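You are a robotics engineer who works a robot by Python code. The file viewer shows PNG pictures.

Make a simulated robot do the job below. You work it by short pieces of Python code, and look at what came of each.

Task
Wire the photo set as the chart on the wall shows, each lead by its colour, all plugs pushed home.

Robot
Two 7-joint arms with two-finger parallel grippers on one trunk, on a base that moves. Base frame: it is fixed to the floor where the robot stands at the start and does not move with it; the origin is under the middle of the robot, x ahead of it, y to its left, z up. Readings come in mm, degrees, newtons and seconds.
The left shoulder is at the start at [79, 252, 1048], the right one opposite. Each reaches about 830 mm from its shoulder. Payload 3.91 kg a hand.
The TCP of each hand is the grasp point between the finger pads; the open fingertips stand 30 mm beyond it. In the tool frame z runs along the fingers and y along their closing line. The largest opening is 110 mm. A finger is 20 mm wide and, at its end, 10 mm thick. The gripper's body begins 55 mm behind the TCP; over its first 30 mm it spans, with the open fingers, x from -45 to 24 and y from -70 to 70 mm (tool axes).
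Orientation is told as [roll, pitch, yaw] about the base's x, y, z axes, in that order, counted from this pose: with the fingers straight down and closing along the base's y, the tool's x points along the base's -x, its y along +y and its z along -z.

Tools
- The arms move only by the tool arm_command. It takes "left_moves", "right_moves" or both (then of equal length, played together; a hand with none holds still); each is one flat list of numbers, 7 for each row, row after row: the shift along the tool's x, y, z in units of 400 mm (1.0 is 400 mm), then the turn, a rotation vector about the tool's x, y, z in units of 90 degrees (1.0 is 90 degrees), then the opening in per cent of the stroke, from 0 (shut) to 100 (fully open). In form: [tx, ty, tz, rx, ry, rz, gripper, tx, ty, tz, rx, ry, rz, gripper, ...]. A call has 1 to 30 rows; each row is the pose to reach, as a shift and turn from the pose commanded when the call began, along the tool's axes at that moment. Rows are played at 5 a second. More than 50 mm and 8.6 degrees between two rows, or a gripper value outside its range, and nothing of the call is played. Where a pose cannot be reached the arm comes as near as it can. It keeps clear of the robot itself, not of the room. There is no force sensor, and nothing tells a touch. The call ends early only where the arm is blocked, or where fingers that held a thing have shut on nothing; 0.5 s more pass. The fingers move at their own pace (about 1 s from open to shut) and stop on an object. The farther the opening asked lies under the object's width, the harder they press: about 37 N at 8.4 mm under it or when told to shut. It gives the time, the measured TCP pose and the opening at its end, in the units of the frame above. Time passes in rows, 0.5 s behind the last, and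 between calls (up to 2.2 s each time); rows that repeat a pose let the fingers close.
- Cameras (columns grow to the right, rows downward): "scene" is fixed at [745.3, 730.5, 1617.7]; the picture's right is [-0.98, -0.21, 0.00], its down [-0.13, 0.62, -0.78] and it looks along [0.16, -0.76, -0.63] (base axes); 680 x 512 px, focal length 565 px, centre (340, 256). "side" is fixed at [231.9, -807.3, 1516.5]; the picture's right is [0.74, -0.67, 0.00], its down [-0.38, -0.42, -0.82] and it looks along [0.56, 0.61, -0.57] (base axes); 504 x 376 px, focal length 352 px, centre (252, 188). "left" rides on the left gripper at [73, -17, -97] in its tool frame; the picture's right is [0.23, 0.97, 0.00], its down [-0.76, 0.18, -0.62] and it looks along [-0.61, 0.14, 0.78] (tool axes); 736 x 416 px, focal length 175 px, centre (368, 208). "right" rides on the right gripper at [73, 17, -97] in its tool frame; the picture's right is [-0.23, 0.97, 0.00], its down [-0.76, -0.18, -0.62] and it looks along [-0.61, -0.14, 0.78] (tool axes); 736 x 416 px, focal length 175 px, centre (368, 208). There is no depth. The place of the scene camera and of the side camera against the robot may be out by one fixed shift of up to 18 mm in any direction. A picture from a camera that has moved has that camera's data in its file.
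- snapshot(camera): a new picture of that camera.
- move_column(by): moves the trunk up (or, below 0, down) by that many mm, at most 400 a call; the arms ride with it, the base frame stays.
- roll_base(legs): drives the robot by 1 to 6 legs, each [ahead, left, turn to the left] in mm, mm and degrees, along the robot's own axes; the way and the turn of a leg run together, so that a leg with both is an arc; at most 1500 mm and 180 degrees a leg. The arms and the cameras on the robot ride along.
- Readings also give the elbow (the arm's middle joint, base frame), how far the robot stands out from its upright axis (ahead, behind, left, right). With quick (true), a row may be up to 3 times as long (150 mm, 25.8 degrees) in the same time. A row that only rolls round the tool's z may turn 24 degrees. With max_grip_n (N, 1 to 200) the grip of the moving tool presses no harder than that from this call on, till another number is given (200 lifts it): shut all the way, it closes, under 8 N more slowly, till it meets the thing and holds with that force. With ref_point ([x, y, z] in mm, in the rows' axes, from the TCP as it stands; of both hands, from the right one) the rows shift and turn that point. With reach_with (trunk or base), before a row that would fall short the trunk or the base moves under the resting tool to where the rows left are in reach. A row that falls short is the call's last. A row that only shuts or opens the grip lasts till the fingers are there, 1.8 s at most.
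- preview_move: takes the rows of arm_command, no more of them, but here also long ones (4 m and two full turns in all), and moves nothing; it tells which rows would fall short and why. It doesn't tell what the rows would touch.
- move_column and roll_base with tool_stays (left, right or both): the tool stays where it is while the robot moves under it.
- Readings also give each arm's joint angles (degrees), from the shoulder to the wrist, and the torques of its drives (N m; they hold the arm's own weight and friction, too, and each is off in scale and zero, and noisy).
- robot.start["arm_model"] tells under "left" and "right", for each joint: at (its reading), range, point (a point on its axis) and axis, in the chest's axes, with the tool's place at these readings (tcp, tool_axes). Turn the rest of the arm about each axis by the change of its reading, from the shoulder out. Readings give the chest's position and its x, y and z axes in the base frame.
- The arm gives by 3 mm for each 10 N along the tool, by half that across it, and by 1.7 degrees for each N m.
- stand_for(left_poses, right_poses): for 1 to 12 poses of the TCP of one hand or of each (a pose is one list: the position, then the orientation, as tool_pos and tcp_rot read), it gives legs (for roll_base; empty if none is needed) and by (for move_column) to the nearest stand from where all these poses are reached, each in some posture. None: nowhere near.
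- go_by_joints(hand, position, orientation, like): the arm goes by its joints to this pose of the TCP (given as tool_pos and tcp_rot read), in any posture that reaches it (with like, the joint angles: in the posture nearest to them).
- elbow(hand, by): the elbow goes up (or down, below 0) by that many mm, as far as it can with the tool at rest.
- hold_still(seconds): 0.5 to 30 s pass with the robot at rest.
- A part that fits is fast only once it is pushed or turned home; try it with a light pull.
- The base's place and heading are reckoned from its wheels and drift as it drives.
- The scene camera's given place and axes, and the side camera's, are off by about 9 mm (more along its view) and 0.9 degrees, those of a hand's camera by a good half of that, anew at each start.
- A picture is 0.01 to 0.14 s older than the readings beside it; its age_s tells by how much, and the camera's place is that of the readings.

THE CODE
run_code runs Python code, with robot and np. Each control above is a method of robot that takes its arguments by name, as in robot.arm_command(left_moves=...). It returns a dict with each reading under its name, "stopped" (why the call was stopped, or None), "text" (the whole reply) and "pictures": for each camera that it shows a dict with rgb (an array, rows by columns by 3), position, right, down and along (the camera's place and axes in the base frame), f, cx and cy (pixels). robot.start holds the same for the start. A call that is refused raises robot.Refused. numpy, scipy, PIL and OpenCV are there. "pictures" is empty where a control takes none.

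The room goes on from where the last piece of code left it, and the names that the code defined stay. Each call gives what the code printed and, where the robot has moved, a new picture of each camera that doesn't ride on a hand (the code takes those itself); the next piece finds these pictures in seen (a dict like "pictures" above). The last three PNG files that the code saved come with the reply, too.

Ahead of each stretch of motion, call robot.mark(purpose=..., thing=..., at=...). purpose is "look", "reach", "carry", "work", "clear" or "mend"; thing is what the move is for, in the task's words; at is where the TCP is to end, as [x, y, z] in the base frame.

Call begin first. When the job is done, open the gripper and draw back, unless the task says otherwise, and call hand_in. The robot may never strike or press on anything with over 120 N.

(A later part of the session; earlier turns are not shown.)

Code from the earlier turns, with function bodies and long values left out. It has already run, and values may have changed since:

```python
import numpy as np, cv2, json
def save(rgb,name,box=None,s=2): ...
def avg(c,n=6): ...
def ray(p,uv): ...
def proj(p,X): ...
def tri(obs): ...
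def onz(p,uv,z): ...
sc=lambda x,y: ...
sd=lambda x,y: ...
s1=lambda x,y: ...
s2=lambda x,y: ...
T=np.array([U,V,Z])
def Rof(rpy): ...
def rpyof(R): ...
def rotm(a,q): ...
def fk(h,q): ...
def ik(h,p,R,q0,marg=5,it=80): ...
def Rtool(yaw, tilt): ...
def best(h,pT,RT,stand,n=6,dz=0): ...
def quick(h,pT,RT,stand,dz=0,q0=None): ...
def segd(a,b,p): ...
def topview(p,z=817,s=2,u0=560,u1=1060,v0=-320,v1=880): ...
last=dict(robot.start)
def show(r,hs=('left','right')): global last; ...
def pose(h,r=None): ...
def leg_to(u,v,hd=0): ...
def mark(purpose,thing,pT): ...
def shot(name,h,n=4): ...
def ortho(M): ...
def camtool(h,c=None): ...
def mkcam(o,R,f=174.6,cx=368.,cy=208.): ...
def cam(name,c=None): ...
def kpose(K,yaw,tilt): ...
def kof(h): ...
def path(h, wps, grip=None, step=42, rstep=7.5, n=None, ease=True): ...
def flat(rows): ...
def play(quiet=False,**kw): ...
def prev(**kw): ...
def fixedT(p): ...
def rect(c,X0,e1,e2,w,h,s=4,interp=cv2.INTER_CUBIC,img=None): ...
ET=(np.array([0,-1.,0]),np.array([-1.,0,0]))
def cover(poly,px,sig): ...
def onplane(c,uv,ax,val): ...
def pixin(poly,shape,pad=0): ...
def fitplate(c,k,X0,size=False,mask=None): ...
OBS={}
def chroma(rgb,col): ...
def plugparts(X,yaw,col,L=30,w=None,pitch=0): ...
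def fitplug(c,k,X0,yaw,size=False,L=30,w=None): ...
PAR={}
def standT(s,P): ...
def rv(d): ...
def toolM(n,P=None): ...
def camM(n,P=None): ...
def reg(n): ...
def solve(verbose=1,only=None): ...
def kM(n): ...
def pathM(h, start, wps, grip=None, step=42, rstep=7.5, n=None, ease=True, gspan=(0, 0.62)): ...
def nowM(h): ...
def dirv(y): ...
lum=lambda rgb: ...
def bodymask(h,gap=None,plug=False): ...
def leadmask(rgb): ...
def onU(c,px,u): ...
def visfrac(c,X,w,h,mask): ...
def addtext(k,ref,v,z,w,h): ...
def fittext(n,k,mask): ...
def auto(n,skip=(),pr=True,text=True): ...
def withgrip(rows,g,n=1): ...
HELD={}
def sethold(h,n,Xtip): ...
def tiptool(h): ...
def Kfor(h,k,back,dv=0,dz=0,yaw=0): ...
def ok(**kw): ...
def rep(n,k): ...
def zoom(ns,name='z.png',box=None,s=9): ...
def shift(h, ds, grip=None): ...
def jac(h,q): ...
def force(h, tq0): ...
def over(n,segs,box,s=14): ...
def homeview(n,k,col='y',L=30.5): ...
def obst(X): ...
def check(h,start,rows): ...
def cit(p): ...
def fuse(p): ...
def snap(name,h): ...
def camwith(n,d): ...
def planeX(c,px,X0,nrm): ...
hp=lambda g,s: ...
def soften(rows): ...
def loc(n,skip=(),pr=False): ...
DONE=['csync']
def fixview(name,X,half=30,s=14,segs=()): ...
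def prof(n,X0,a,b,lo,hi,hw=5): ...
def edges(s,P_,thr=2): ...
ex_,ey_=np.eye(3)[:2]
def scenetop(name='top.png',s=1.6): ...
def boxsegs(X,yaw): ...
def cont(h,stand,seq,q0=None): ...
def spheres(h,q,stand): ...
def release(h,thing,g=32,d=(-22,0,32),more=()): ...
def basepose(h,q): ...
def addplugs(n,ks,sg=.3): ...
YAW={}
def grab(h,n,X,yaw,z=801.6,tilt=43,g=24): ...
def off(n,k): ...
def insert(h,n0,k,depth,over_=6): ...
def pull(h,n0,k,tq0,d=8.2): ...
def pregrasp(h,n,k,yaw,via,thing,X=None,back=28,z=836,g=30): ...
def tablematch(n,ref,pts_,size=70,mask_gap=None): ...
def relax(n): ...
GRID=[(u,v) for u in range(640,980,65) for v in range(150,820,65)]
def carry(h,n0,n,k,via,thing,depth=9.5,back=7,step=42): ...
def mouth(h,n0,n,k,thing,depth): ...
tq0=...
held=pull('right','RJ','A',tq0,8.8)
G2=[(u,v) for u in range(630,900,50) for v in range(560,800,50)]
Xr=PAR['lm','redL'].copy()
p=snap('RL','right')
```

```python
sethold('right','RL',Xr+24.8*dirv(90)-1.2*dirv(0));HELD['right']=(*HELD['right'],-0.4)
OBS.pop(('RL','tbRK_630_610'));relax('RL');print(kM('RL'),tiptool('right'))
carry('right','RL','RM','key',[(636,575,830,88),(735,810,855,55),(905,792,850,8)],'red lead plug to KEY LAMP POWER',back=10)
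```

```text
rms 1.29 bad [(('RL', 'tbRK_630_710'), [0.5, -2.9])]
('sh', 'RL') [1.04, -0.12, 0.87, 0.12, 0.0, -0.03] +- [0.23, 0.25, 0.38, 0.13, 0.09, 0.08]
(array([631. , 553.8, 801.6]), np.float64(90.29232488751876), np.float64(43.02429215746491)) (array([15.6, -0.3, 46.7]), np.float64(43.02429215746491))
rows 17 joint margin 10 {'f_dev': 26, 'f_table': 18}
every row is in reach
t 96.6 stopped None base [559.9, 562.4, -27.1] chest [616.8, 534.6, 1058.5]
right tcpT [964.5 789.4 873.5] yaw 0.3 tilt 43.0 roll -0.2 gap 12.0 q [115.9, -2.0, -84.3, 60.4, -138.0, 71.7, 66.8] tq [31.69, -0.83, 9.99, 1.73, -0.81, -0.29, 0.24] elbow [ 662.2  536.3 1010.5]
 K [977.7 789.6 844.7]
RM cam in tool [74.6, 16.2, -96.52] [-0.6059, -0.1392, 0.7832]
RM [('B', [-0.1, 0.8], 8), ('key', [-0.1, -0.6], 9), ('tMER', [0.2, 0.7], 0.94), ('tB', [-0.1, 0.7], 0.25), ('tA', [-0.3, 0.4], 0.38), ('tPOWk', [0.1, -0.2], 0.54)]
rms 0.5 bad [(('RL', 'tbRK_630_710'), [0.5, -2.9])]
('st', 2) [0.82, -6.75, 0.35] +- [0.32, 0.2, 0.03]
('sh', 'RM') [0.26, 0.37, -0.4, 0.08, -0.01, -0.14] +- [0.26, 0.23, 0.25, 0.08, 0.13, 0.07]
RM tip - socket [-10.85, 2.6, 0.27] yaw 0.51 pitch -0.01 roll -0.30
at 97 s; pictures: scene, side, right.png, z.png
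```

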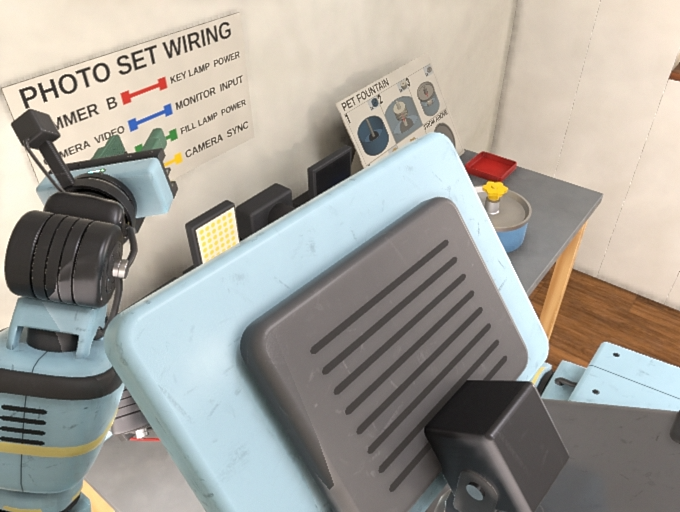

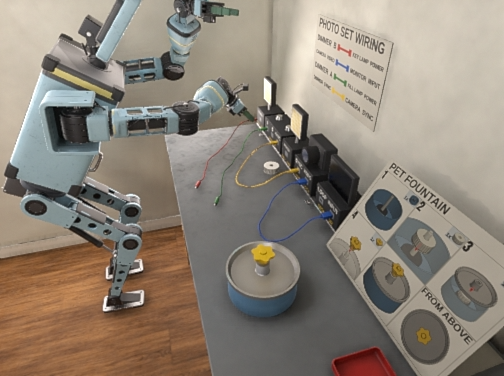

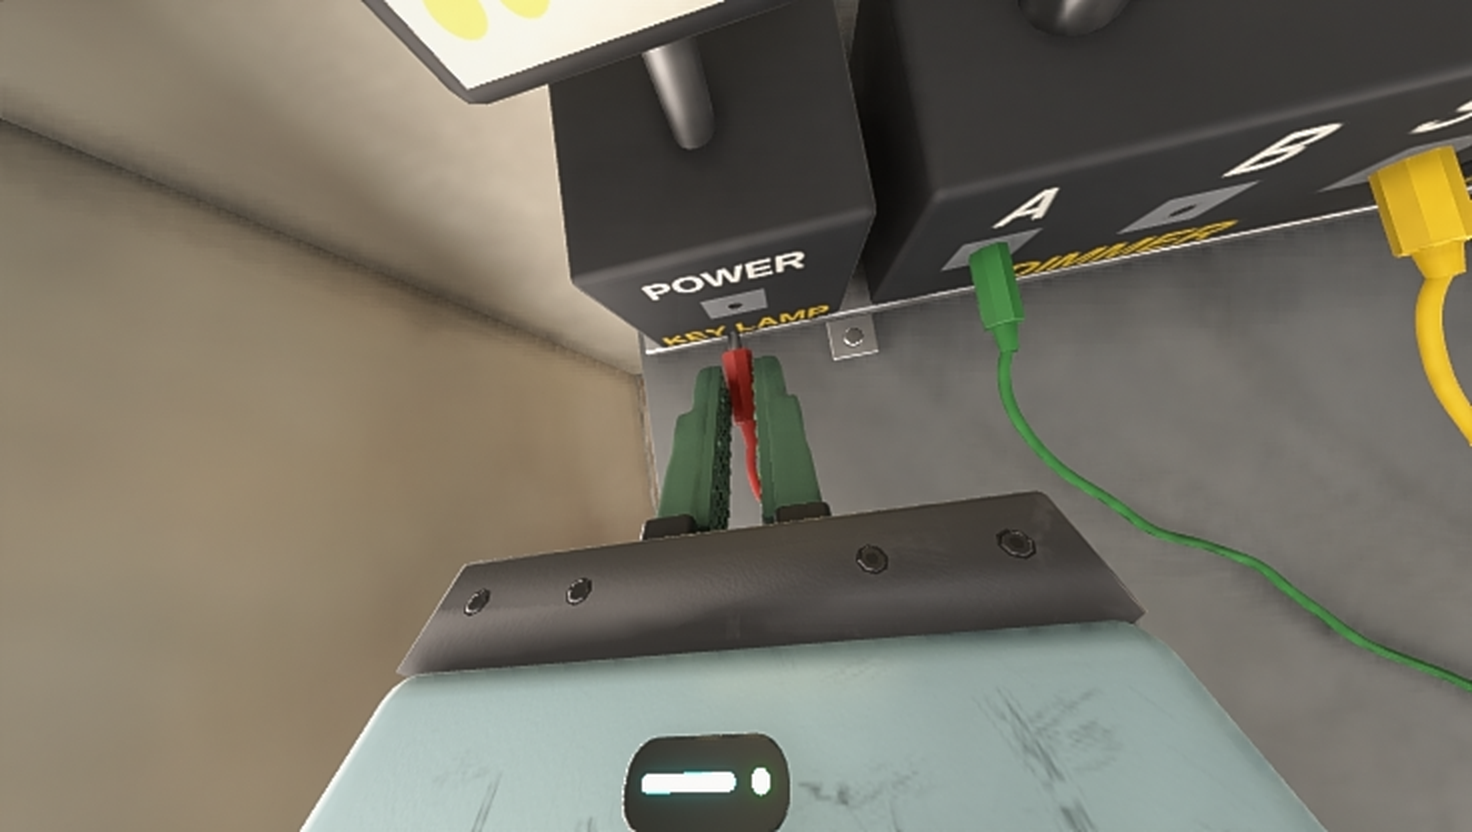

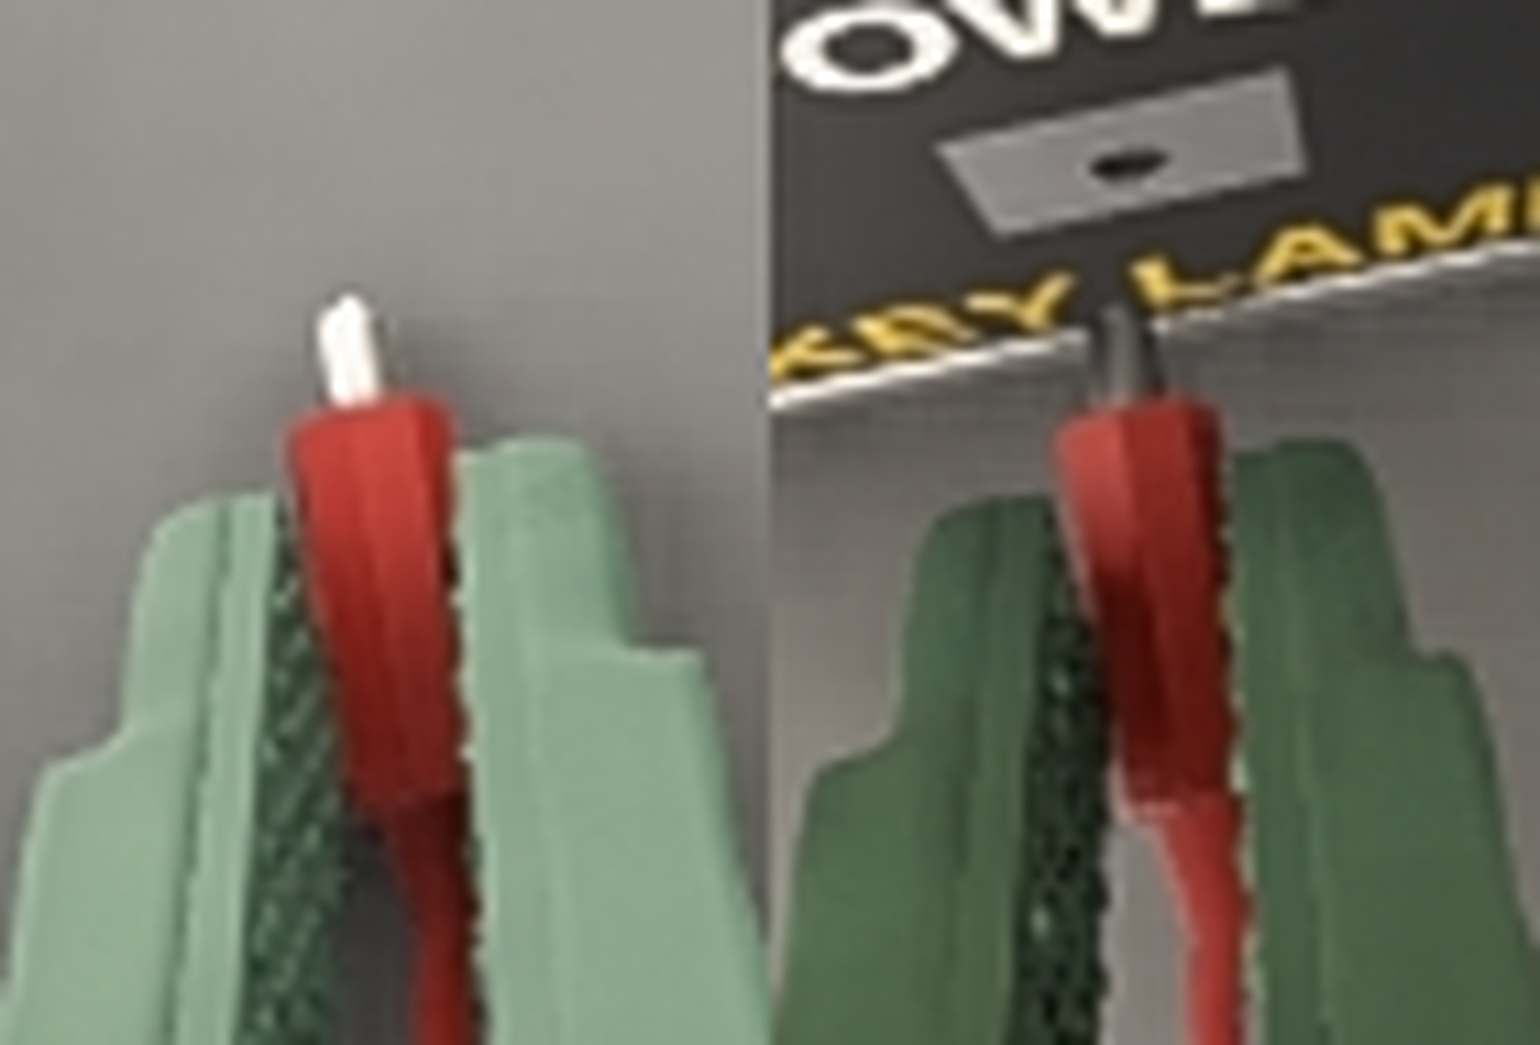

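```python
for k in [k for k in OBS if k[1]=='tPOWk']: OBS.pop(k)
OBS['RM','screw2']=(np.array([854/2,336/2]),.5);relax('RM');rep('RM','key')
addtext('tPOWk','RM',PAR['lm','key'][1],875.5,66,20)
if mouth('right','RM','RN','key','red lead plug into KEY LAMP POWER',9.5): tq0=insert('right','RN','key',10,7)
```

```text
rms 0.45 bad []
('sh', 'RM') [0.25, 0.39, -0.37, 0.09, -0.0, -0.14] +- [0.15, 0.12, 0.24, 0.07, 0.13, 0.06]
RM tip - socket [-10.86, 2.62, 0.31] yaw 0.52 pitch -0.02 roll -0.31
t 97.4 stopped None base [559.9, 562.4, -27.1] chest [616.8, 534.7, 1058.6]
right tcpT [974.3 788.7 873.3] yaw -0.8 tilt 43.4 roll 0.3 gap 12.0 q [116.2, -3.4, -84.3, 56.8, -138.1, 70.9, 65.9] tq [32.13, -1.2, 9.62, 1.59, -0.79, -0.3, 0.23] elbow [ 662.4  542.2 1011.6]
 K [987.6 788.3 844.6]
RN cam in tool [73.97, 17.63, -96.18] [-0.6078, -0.1399, 0.7816]
rms 0.5 bad [(('RL', 'tbRK_630_710'), [0.5, -2.9])]
('st', 2) [0.78, -6.73, 0.35] +- [0.32, 0.19, 0.03]
('sh', 'RN') [-0.15, 0.16, 0.57, 0.12, 0.01, -0.05] +- [0.24, 0.22, 0.25, 0.08, 0.14, 0.06]
RN tip - socket [-1.44, 0.06, 1.04] yaw -0.48 pitch 0.37 roll 0.17
t 98.2 stopped None base [559.8, 562.4, -27.1] chest [615.2, 533.8, 1058.0]
right tcpT [980.2 788.2 872. ] yaw -1.0 tilt 43.2 roll 0.3 gap 12.0 q [116.2, -4.4, -84.2, 54.3, -137.7, 70.1, 64.9] tq [33.42, -1.74, 9.87, 1.21, -0.88, -0.88, 0.14] elbow [ 658.1  549.  1008.8]
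 K [993.4 787.8 843.3]
force [2.9 1.8 0.1] res [0.67, -0.13, -0.04, -0.4, 0.15, -0.01, -0.09]
RN1 cam in tool [72.93, 15.63, -97.13] [-0.6074, -0.1417, 0.7816]
rms 0.5 bad [(('RL', 'tbRK_630_710'), [0.5, -2.9])]
('st', 2) [0.74, -6.75, 0.35] +- [0.31, 0.18, 0.03]
('sh', 'RN1') [-0.82, -0.33, 1.06, 0.07, -0.02, -0.04] +- [0.24, 0.21, 0.25, 0.08, 0.14, 0.06]
RN1 tip - socket [3.05, -0.12, 0.07] yaw -0.67 pitch 0.19 roll 0.22
t 99.3 stopped None base [559.8, 562.4, -27.1] chest [615.1, 534.1, 1058.4]
right tcpT [986.1 788.4 872.2] yaw -0.9 tilt 42.8 roll 0.4 gap 11.9 q [116.3, -6.1, -83.9, 50.0, -136.9, 68.5, 62.6] tq [33.8, -0.31, 9.07, 0.66, -1.85, -1.62, 0.22] elbow [ 658.2  558.3 1008.3]
 K [999.1 788.  843.4]
force [10.5  3.  -1.4] res [0.54, -0.08, -0.75, 0.25, -0.12, 0.02, -0.01]
RN2 cam in tool [74.85, 16.8, -97.22] [-0.6068, -0.1405, 0.7823]
rms 0.49 bad [(('RL', 'tbRK_630_710'), [0.5, -2.9])]
('st', 2) [0.74, -6.75, 0.35] +- [0.31, 0.18, 0.03]
('sh', 'RN2') [0.0, 0.12, 0.73, 0.07, -0.0, -0.02] +- [0.23, 0.21, 0.24, 0.08, 0.14, 0.06]
RN2 tip - socket [10.21, 0.07, 0.25] yaw -0.62 pitch -0.22 roll 0.30
at 99 s; pictures: scene, side, z.png
```

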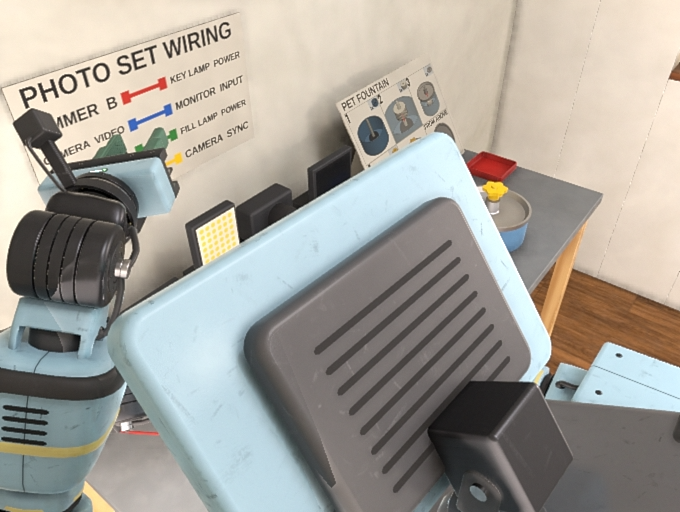

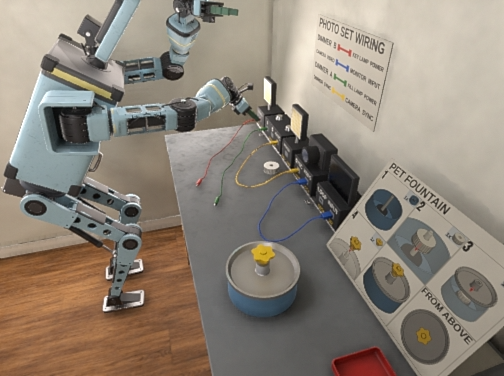

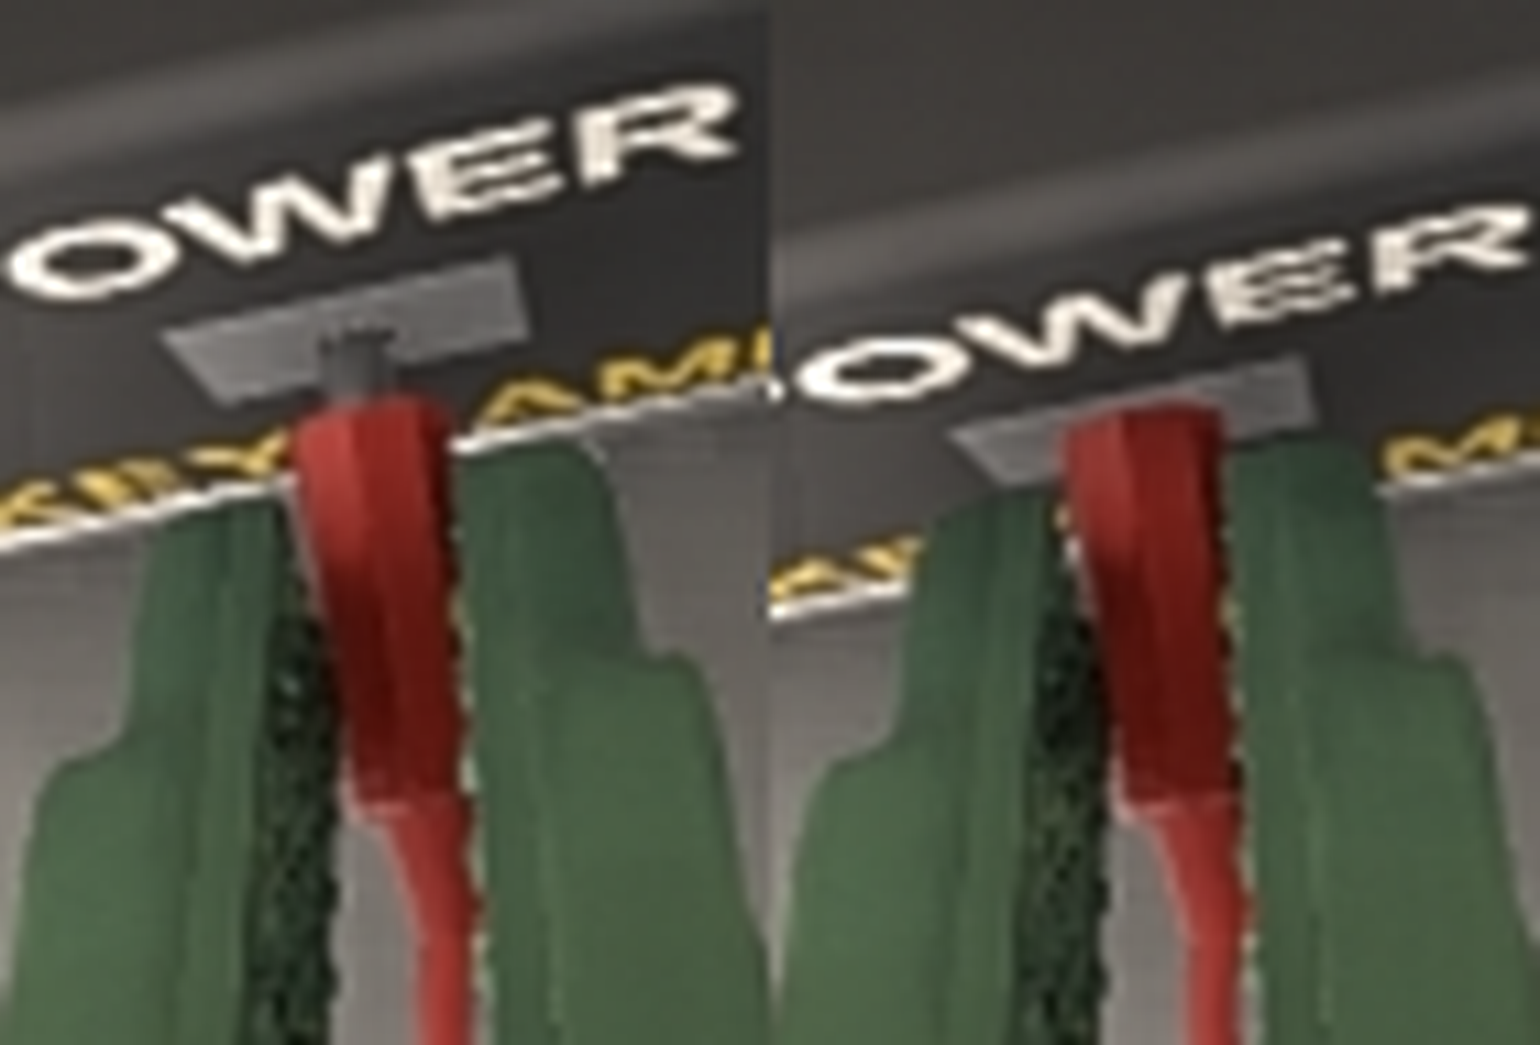

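```python
OBS.pop(('RL','tbRK_630_710'))
held=pull('right','RN','key',tq0,9.2);print(held)
c=camM('D0');c['rgb']=avg('side')['rgb']
save(rect(c,(810,450,807),*ET,860,480,1.8),'top.png',s=1)
Xg,uv,yg,e,ex=fitplug(c,'greenR',onz(c,(216,201),807),-120);Xr,uv,yr,e,ex=fitplug(c,'redR',onz(c,(199,182),807),-120);print(Xg,yg,Xr,yr)
for stand in[(260,200,0),(260,300,0),(260,380,0),(240,300,0),(240,380,0),(280,340,0)]:
    print(stand,[cont('left',stand,[(X[0],X[1],802,y,43),(1000,sv,845,0,43)]) for sv,X,y in[(452,Xg,yg),(617,Xr,yr)]])
```

```text
t 100.1 stopped None base [560.2, 562.3, -27.1] chest [617.1, 534.2, 1058.7]
right tcpT [985.7 788.1 871.7] yaw -0.8 tilt 43.6 roll 0.2 gap 11.9 q [116.2, -4.8, -84.2, 52.9, -137.9, 68.8, 64.1] tq [29.83, -2.05, 8.72, 2.6, 0.01, 0.0, 0.24] elbow [ 659.4  552.3 1009. ]
 K [999.1 787.8 843.1]
force [-3.2  0.3 -2.6] res [0.12, 0.2, -0.23, 0.37, -0.01, -0.05, 0.01]
RN3 cam in tool [74.64, 16.33, -97.44] [-0.6074, -0.1428, 0.7814]
rms 0.46 bad []
('st', 2) [0.77, -6.75, 0.35] +- [0.3, 0.18, 0.03]
('sh', 'RN3') [0.21, 0.0, 0.46, 0.04, -0.01, 0.02] +- [0.22, 0.2, 0.24, 0.08, 0.14, 0.06]
RN3 tip - socket [10.16, 0.03, 0.21] yaw -0.44 pitch 0.68 roll 0.17
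True
[714.1 294.3 807. ] -118.24509800143446 [674.3 415.7 807. ] -122.50403059284031
(260, 200, 0) [([34], array([ 113.,   39.,  -80.,   83., -130.,   62.,   50.]), array([ 612.,  640., 1004.])), ([34], array([ 111.,   53.,  -77.,   75., -116.,   52.,   27.]), array([ 560.,  700., 1008.]))]
(260, 300, 0) [([31], array([ 115.,   27.,  -84.,   80., -133.,   67.,   60.]), array([ 647.,  678., 1009.])), ([35], array([ 112.,   46.,  -78.,   82., -126.,   58.,   42.]), array([ 589.,  770., 1003.]))]
(260, 380, 0) [([31], array([ 118.,   16.,  -88.,   73., -133.,   68.,   65.]), array([ 666.,  695., 1020.])), ([33], array([ 113.,   38.,  -80.,   83., -131.,   63.,   52.]), array([ 618.,  811., 1002.]))]
(240, 300, 0) [([33], array([ 116.,   25.,  -85.,   74., -131.,   64.,   57.]), array([ 632.,  664., 1014.])), ([39], array([ 113.,   43.,  -79.,   76., -124.,   56.,   40.]), array([ 581.,  755., 1007.]))]
(240, 380, 0) [([33], array([ 119.,   13.,  -89.,   67., -131.,   65.,   62.]), array([ 649.,  680., 1023.])), ([35], array([ 114.,   35.,  -81.,   77., -129.,   61.,   49.]), array([ 607.,  797., 1007.]))]
(280, 340, 0) [([29], array([ 116.,   24.,  -85.,   83., -135.,   70.,   65.]), array([ 673.,  700., 1010.])), ([31], array([ 111.,   45.,  -77.,   89., -130.,   63.,   50.]), array([612., 805., 998.]))]
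at 100 s; pictures: scene, side, top.png
```

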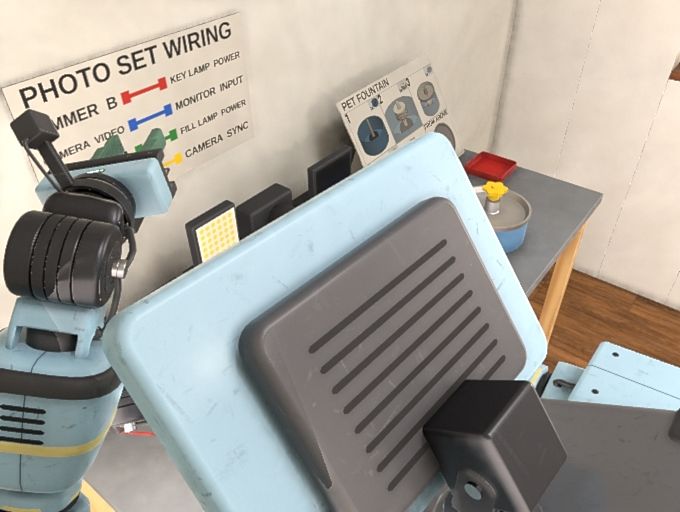

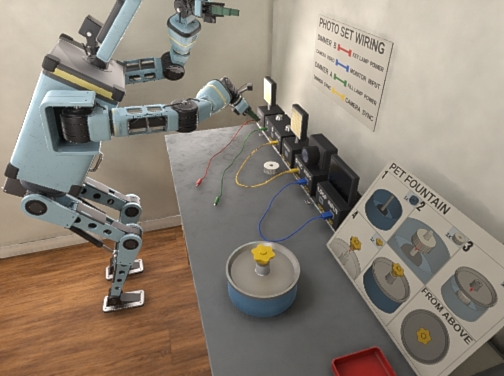

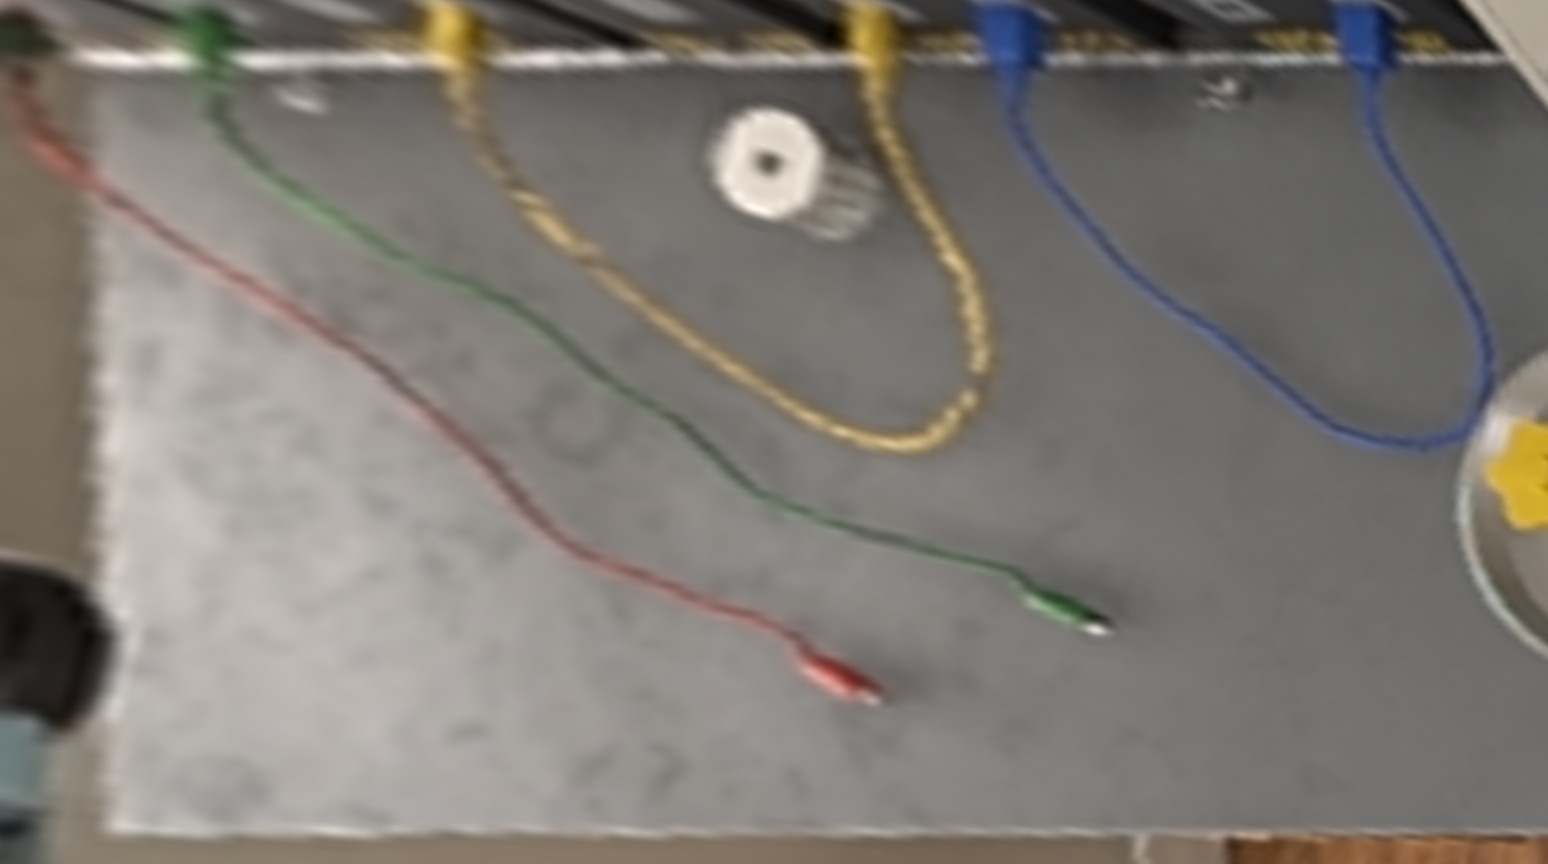

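```python
DONE.append('key');release('right','red lead plug in KEY LAMP POWER',g=30)
wp=[(915,745,925,8,43),(720,520,1005,55,35)];mark('clear','right hand, out of the way',kpose(wp[-1][:3],*wp[-1][3:])[0])
rows=pathM('right',nowM('right'),wp,grip=100,gspan=(.25,.9));check('right',nowM('right'),rows)
if ok(right=rows):
    play(right=rows)
    mark('reach','green lead, right plug',kpose((Xg[0],Xg[1],802),yg,43)[0])
    r=robot.roll_base(legs=[leg_to(258,390)]);show(r);print(T@np.r_[r['robot x, y, heading'][:2],0],r['stands out'])
    STAND=3;PAR['st',3]=PAR['st',2]*.5+PAR['st',1]*.5
    Kp=Xg-33*dirv(yg);rows=pathM('left',nowM('left'),[(Kp[0],Kp[1],838,yg,43)],grip=30);check('left',nowM('left'),rows);ok(left=rows)
```

```text
t 101.4 stopped None base [559.9, 562.4, -27.1] chest [616.8, 534.5, 1058.4]
right tcpT [960.9 788.7 906.9] yaw -0.8 tilt 43.3 roll 0.5 gap 32.5 q [118.8, -1.8, -82.9, 62.0, -136.7, 75.6, 66.6] tq [31.97, -0.89, 10.4, 0.89, -0.64, -0.16, 0.17] elbow [ 664.3  532.1 1026.2]
 K [974.2 788.2 878.2]
rows 11 joint margin 21 {'f_dev': 44}
every row is in reach
t 104.0 stopped None base [559.9, 562.4, -27.1] chest [617.0, 535.1, 1058.9]
right tcpT [ 716.6  518.2 1031.2] yaw 54.6 tilt 35.3 roll 0.1 gap 110.1 q [120.0, 65.5, -59.2, 123.4, -77.9, 78.5, 4.8] tq [18.11, 0.12, 10.54, -0.88, -0.08, -0.4, 0.2] elbow [ 488.5  205.  1057.3]
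 K [ 721.9  525.7 1000.9]
t 107.8 stopped None base [400.5, 235.2, -26.6] chest [457.4, 209.3, 1060.1]
left tcpT [ 862.8  334.5 1313.6] yaw -49.9 tilt 88.2 roll 8.7 gap 37.6 q [120.9, 1.4, -30.6, 85.0, -131.2, 63.7, 23.2] tq [18.35, 1.03, 5.1, 1.92, 0.0, -0.99, -0.2] elbow [ 670.7  632.8 1059.4]
right tcpT [ 719.8  162.8 1031.5] yaw 55.0 tilt 35.5 roll 0.0 gap 110.1 q [120.1, 65.4, -59.2, 123.3, -77.9, 78.6, 4.9] tq [18.88, -0.27, 10.45, -0.89, -0.18, -0.42, 0.22] elbow [ 492.8 -156.1 1053.5]
[256.2 387.4   0. ] [648.0, 314.0, 318.0, 618.0]
rows 13 joint margin 29 {'f_table': 37}
every row is in reach
at 108 s; pictures: scene, side
```

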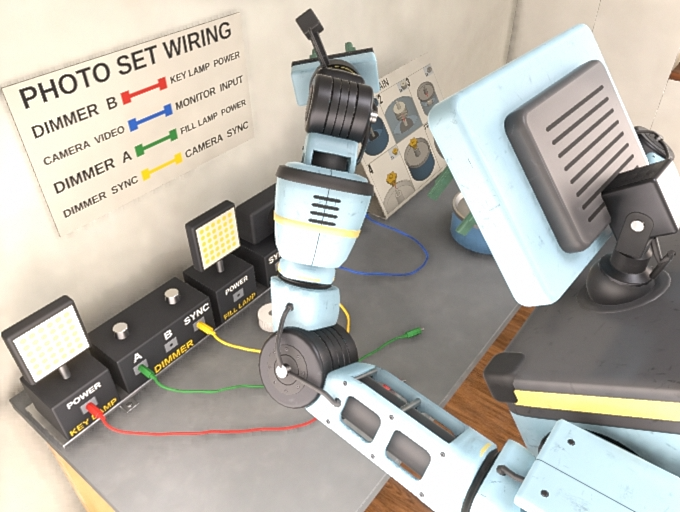

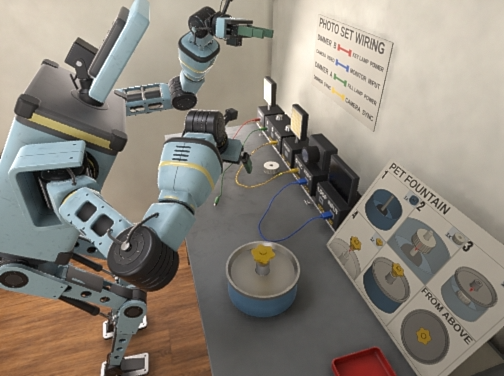

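```python
p=snap('RO','right');save(p['rgb'],'right.png')
c=camM('S0');c['rgb']=avg('scene')['rgb'];Xg,uv,yg,e,ex=fitplug(c,'greenR',Xg,yg);print('scene',Xg,yg)
PAR['lm','greenR2']=np.r_[Xg[:2],PAR['g',0][3]];PAR['lm','redR2']=np.r_[Xr[:2],PAR['g',0][3]]
addplugs('RO',{'greenR2':yg});loc('RO',DONE,True);yg=YAW['greenR2']
Kp=Xg-33*dirv(yg);w=(Kp[0],Kp[1],838,yg,43)
rows=pathM('left',nowM('left'),[w],grip=30)
play(left=rows[:7]);el=T@np.array(last['left_elbow']);print(el)
```

```text
RO cam in tool [74.51, 17.64, -96.83] [-0.6096, -0.1416, 0.78]
scene [710.4 291.4 807. ] -115.21162385942182
RO greenR2 [708.5 292.1 807.3] -117.7 2.9 [ 1.2 25.6 10.5]
RO [('loop', [-1.9, -2.5], 5), ('tINPUT', [-2.9, -3.0], 0.31), ('tLOOP', [-2.1, -2.3], 0.24), ('tMON', [-2.2, -2.7], 0.26)]
rms 0.25 bad []
('st', 3) [2.89, -2.22, 0.69] +- [1.13, 1.09, 0.18]
('sh', 'RO') [0.0, -0.0, -0.24, -0.04, 0.05, 0.0] +- [0.8, 0.8, 0.51, 0.13, 0.13, 0.15]
t 109.6 stopped None base [400.4, 235.0, -26.6] chest [458.1, 209.1, 1058.5]
left tcpT [ 794.8  340.2 1070.7] yaw -87.2 tilt 65.6 roll 3.1 gap 34.6 q [98.3, 10.3, -33.9, 93.8, -92.5, 77.5, -18.3] tq [18.33, -0.04, 5.67, 2.65, 0.47, -0.8, -0.1] elbow [647.2 684.3 932.2]
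 K [ 794.7  317.  1049.2]
[647.2 684.3 932.2]
at 110 s; pictures: scene, side, right.png
```

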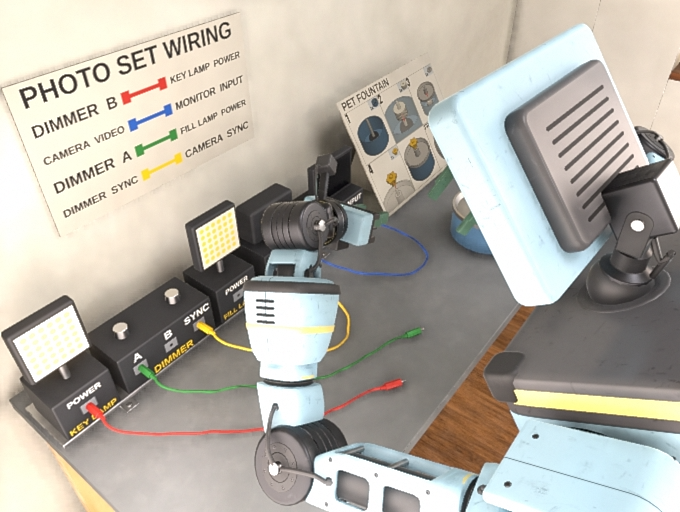

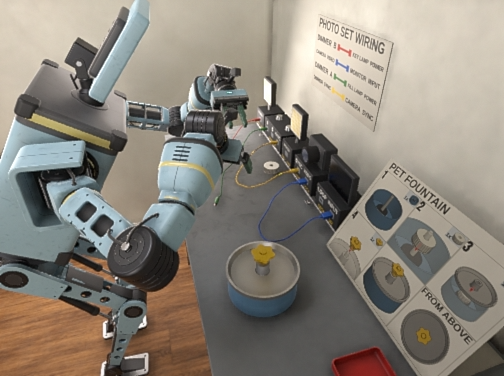

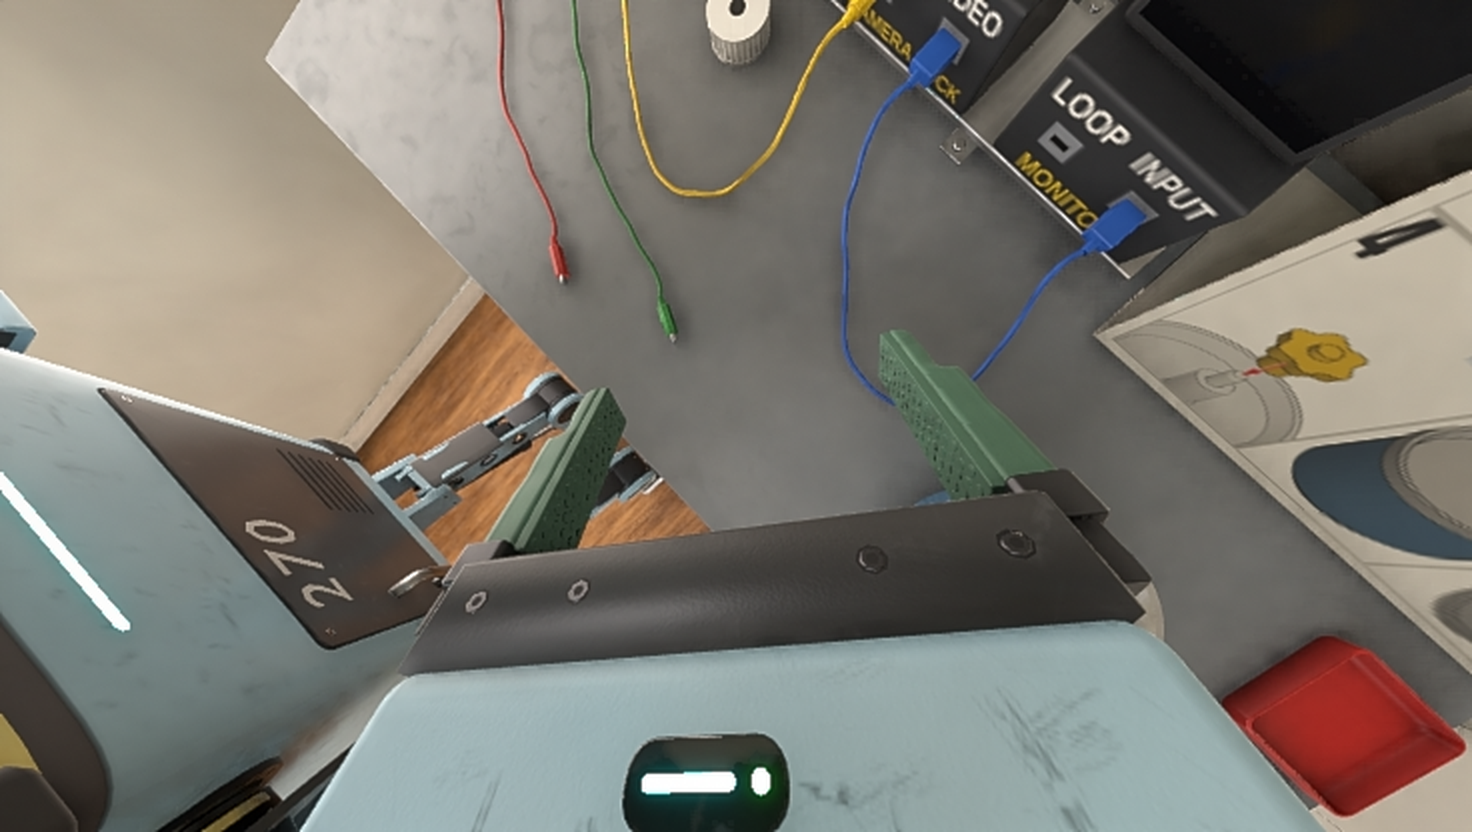

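```python
r=robot.elbow(hand='left',by=185);show(r,('left',))
if last['left_elbow'][2]>1085:
    rows=pathM('left',nowM('left'),[w],grip=30);check('left',nowM('left'),rows)
    if ok(left=rows):
        play(left=soften(rows));p=snap('MA','left');save(p['rgb'],'left.png')
        addplugs('MA',{'greenR2':yg},.3);loc('MA',DONE,True);print(kM('MA'))
        save(rect(camM('MA'),PAR['lm','greenR2'],dirv(yg),dirv(yg-90),80,30,16),'pl.png',s=1)
```

```text
t 111.7 stopped None base [400.3, 235.0, -26.6] chest [458.1, 209.2, 1059.0]
left tcpT [ 794.3  340.5 1069.7] yaw -87.2 tilt 65.7 roll 3.1 gap 34.6 q [135.9, 29.6, -90.7, 93.8, -41.0, 37.1, -38.3] tq [17.01, 0.96, 9.22, -1.85, 0.41, -0.56, -0.06] elbow [ 634.9  777.  1115.1]
rows 7 joint margin 38 {'f_table': 37}
every row is in reach
t 114.3 stopped None base [400.4, 235.0, -26.6] chest [456.5, 210.3, 1058.3]
left tcpT [730.9 335.3 866.6] yaw -118.6 tilt 43.0 roll -0.1 gap 34.6 q [125.5, 19.9, -100.4, 89.9, -49.3, 55.5, -63.9] tq [17.65, 0.84, 8.89, -0.91, 0.69, -0.16, -0.21] elbow [ 659.8  722.9 1056.6]
 K [724.6 323.8 837.8]
MA cam in tool [71.99, -16.5, -98.15] [-0.606, 0.141, 0.7828]
MA greenR2 [709.7 290.  807.3] -116.2 4.5 [ 1.4 28.7 11.4]
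MA []
rms 0.29 bad []
('st', 3) [3.15, -1.57, 0.62] +- [0.72, 0.79, 0.17]
('sh', 'MA') [0.18, 0.41, -0.14, 0.02, -0.01, -0.0] +- [0.67, 0.68, 0.79, 0.15, 0.15, 0.15]
(array([726.5, 321.5, 837.8]), np.float64(-118.01002374620006), np.float64(42.98015964760583))
at 114 s; pictures: scene, side, left.png, pl.png
```

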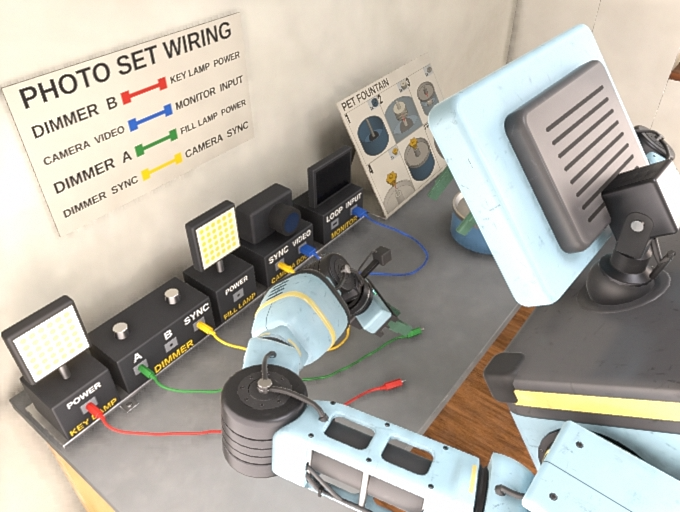

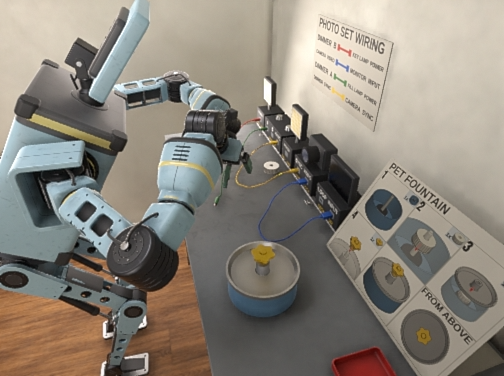

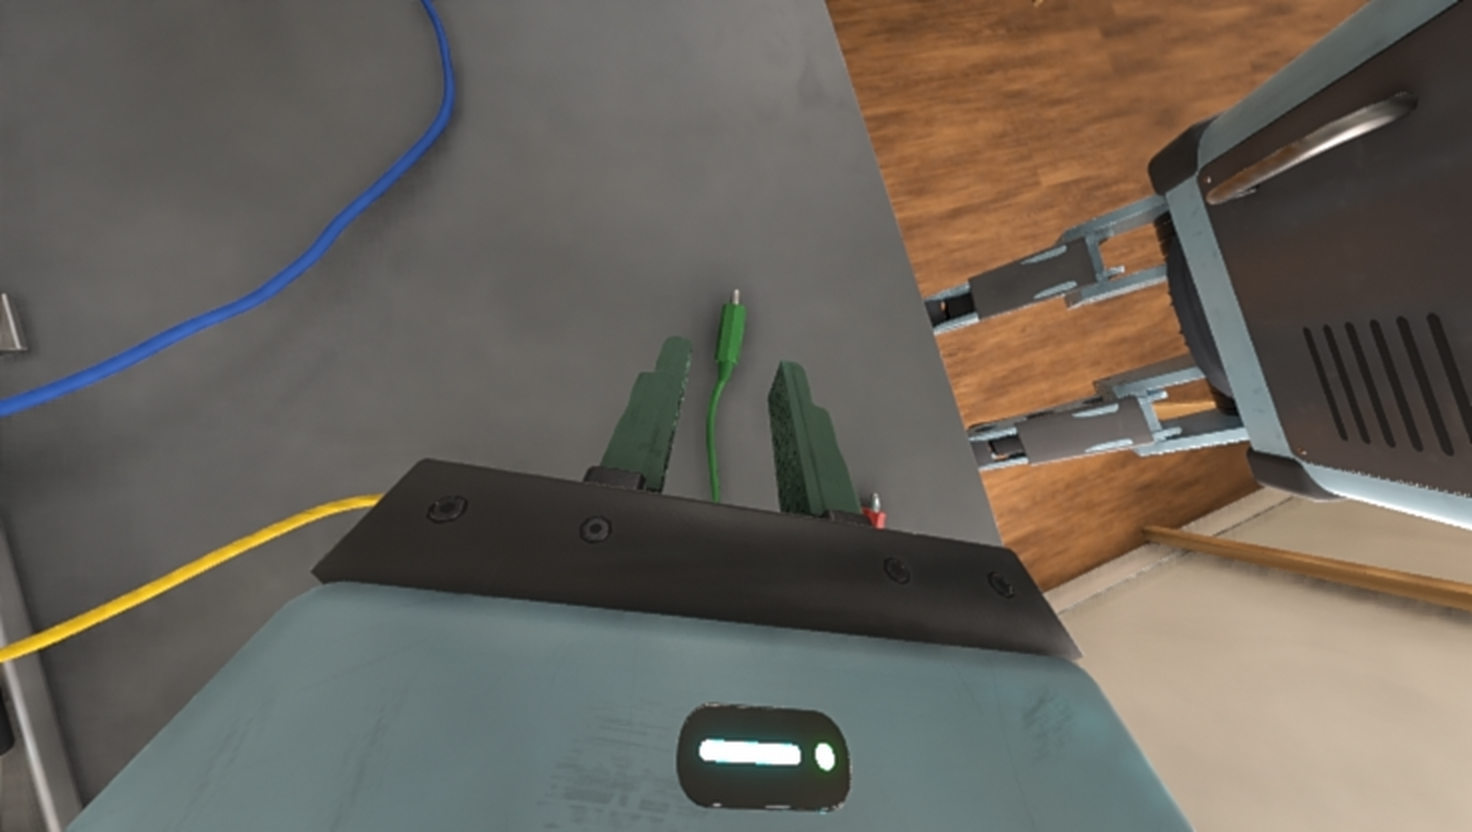

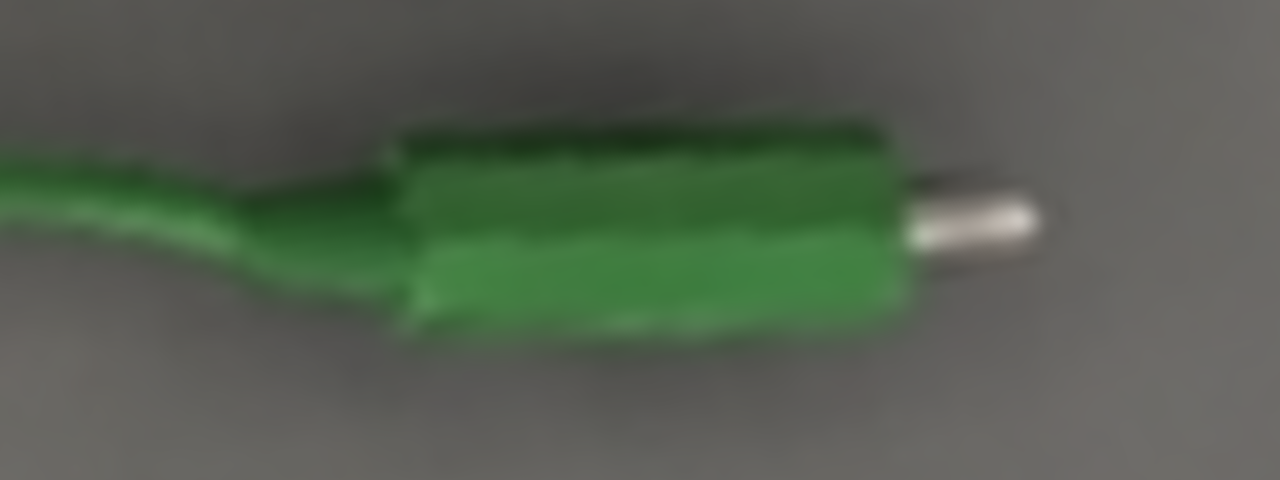

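```python
Xg,uv,yg,e,ex=fitplug(camM('MA'),'greenR',PAR['lm','greenR2'],-116,size=True);print(Xg,yg)
grab('left','MA',Xg,yg-.3,z=801.8)
p=snap('MB','left');save(p['rgb'],'left.png')
G3=[(u,v) for u in range(630,960,50) for v in range(100,480,50)]
tablematch('MB','MA',G3,55);relax('MB');print(kM('MB'))
save(np.vstack([rect(camM(n),Xg,dirv(yg),dirv(yg-90),80,30,16) for n in('MA','MB')]),'pl.png',s=1)
```

```text
[710.3 291.4 807.3] -116.2318461837319
t 116.0 stopped None base [400.3, 235.0, -26.6] chest [456.4, 210.5, 1058.3]
left tcpT [716.9 312.1 831.6] yaw -116.9 tilt 43.1 roll -0.0 gap 11.3 q [122.6, 16.7, -102.6, 90.4, -52.8, 49.6, -60.9] tq [17.18, 0.32, 7.87, -0.59, 0.42, -0.18, -0.2] elbow [ 665.3  704.  1039.1]
 K [710.9 300.3 802.9]
MB cam in tool [73.92, -16.91, -96.27] [-0.6072, 0.1428, 0.7817]
table [(630, 200, 0.78, [-1.2, -1.6]), (830, 250, 0.86, [-0.4, -0.6])]
rms 0.56 bad []
('sh', 'MB') [0.66, 0.63, -0.53, 0.06, -0.11, -0.08] +- [0.35, 0.24, 0.33, 0.14, 0.13, 0.1]
(array([713.2, 297. , 802.4]), np.float64(-116.35783374451415), np.float64(42.9972418800621))
at 116 s; pictures: scene, side, left.png, pl.png
```

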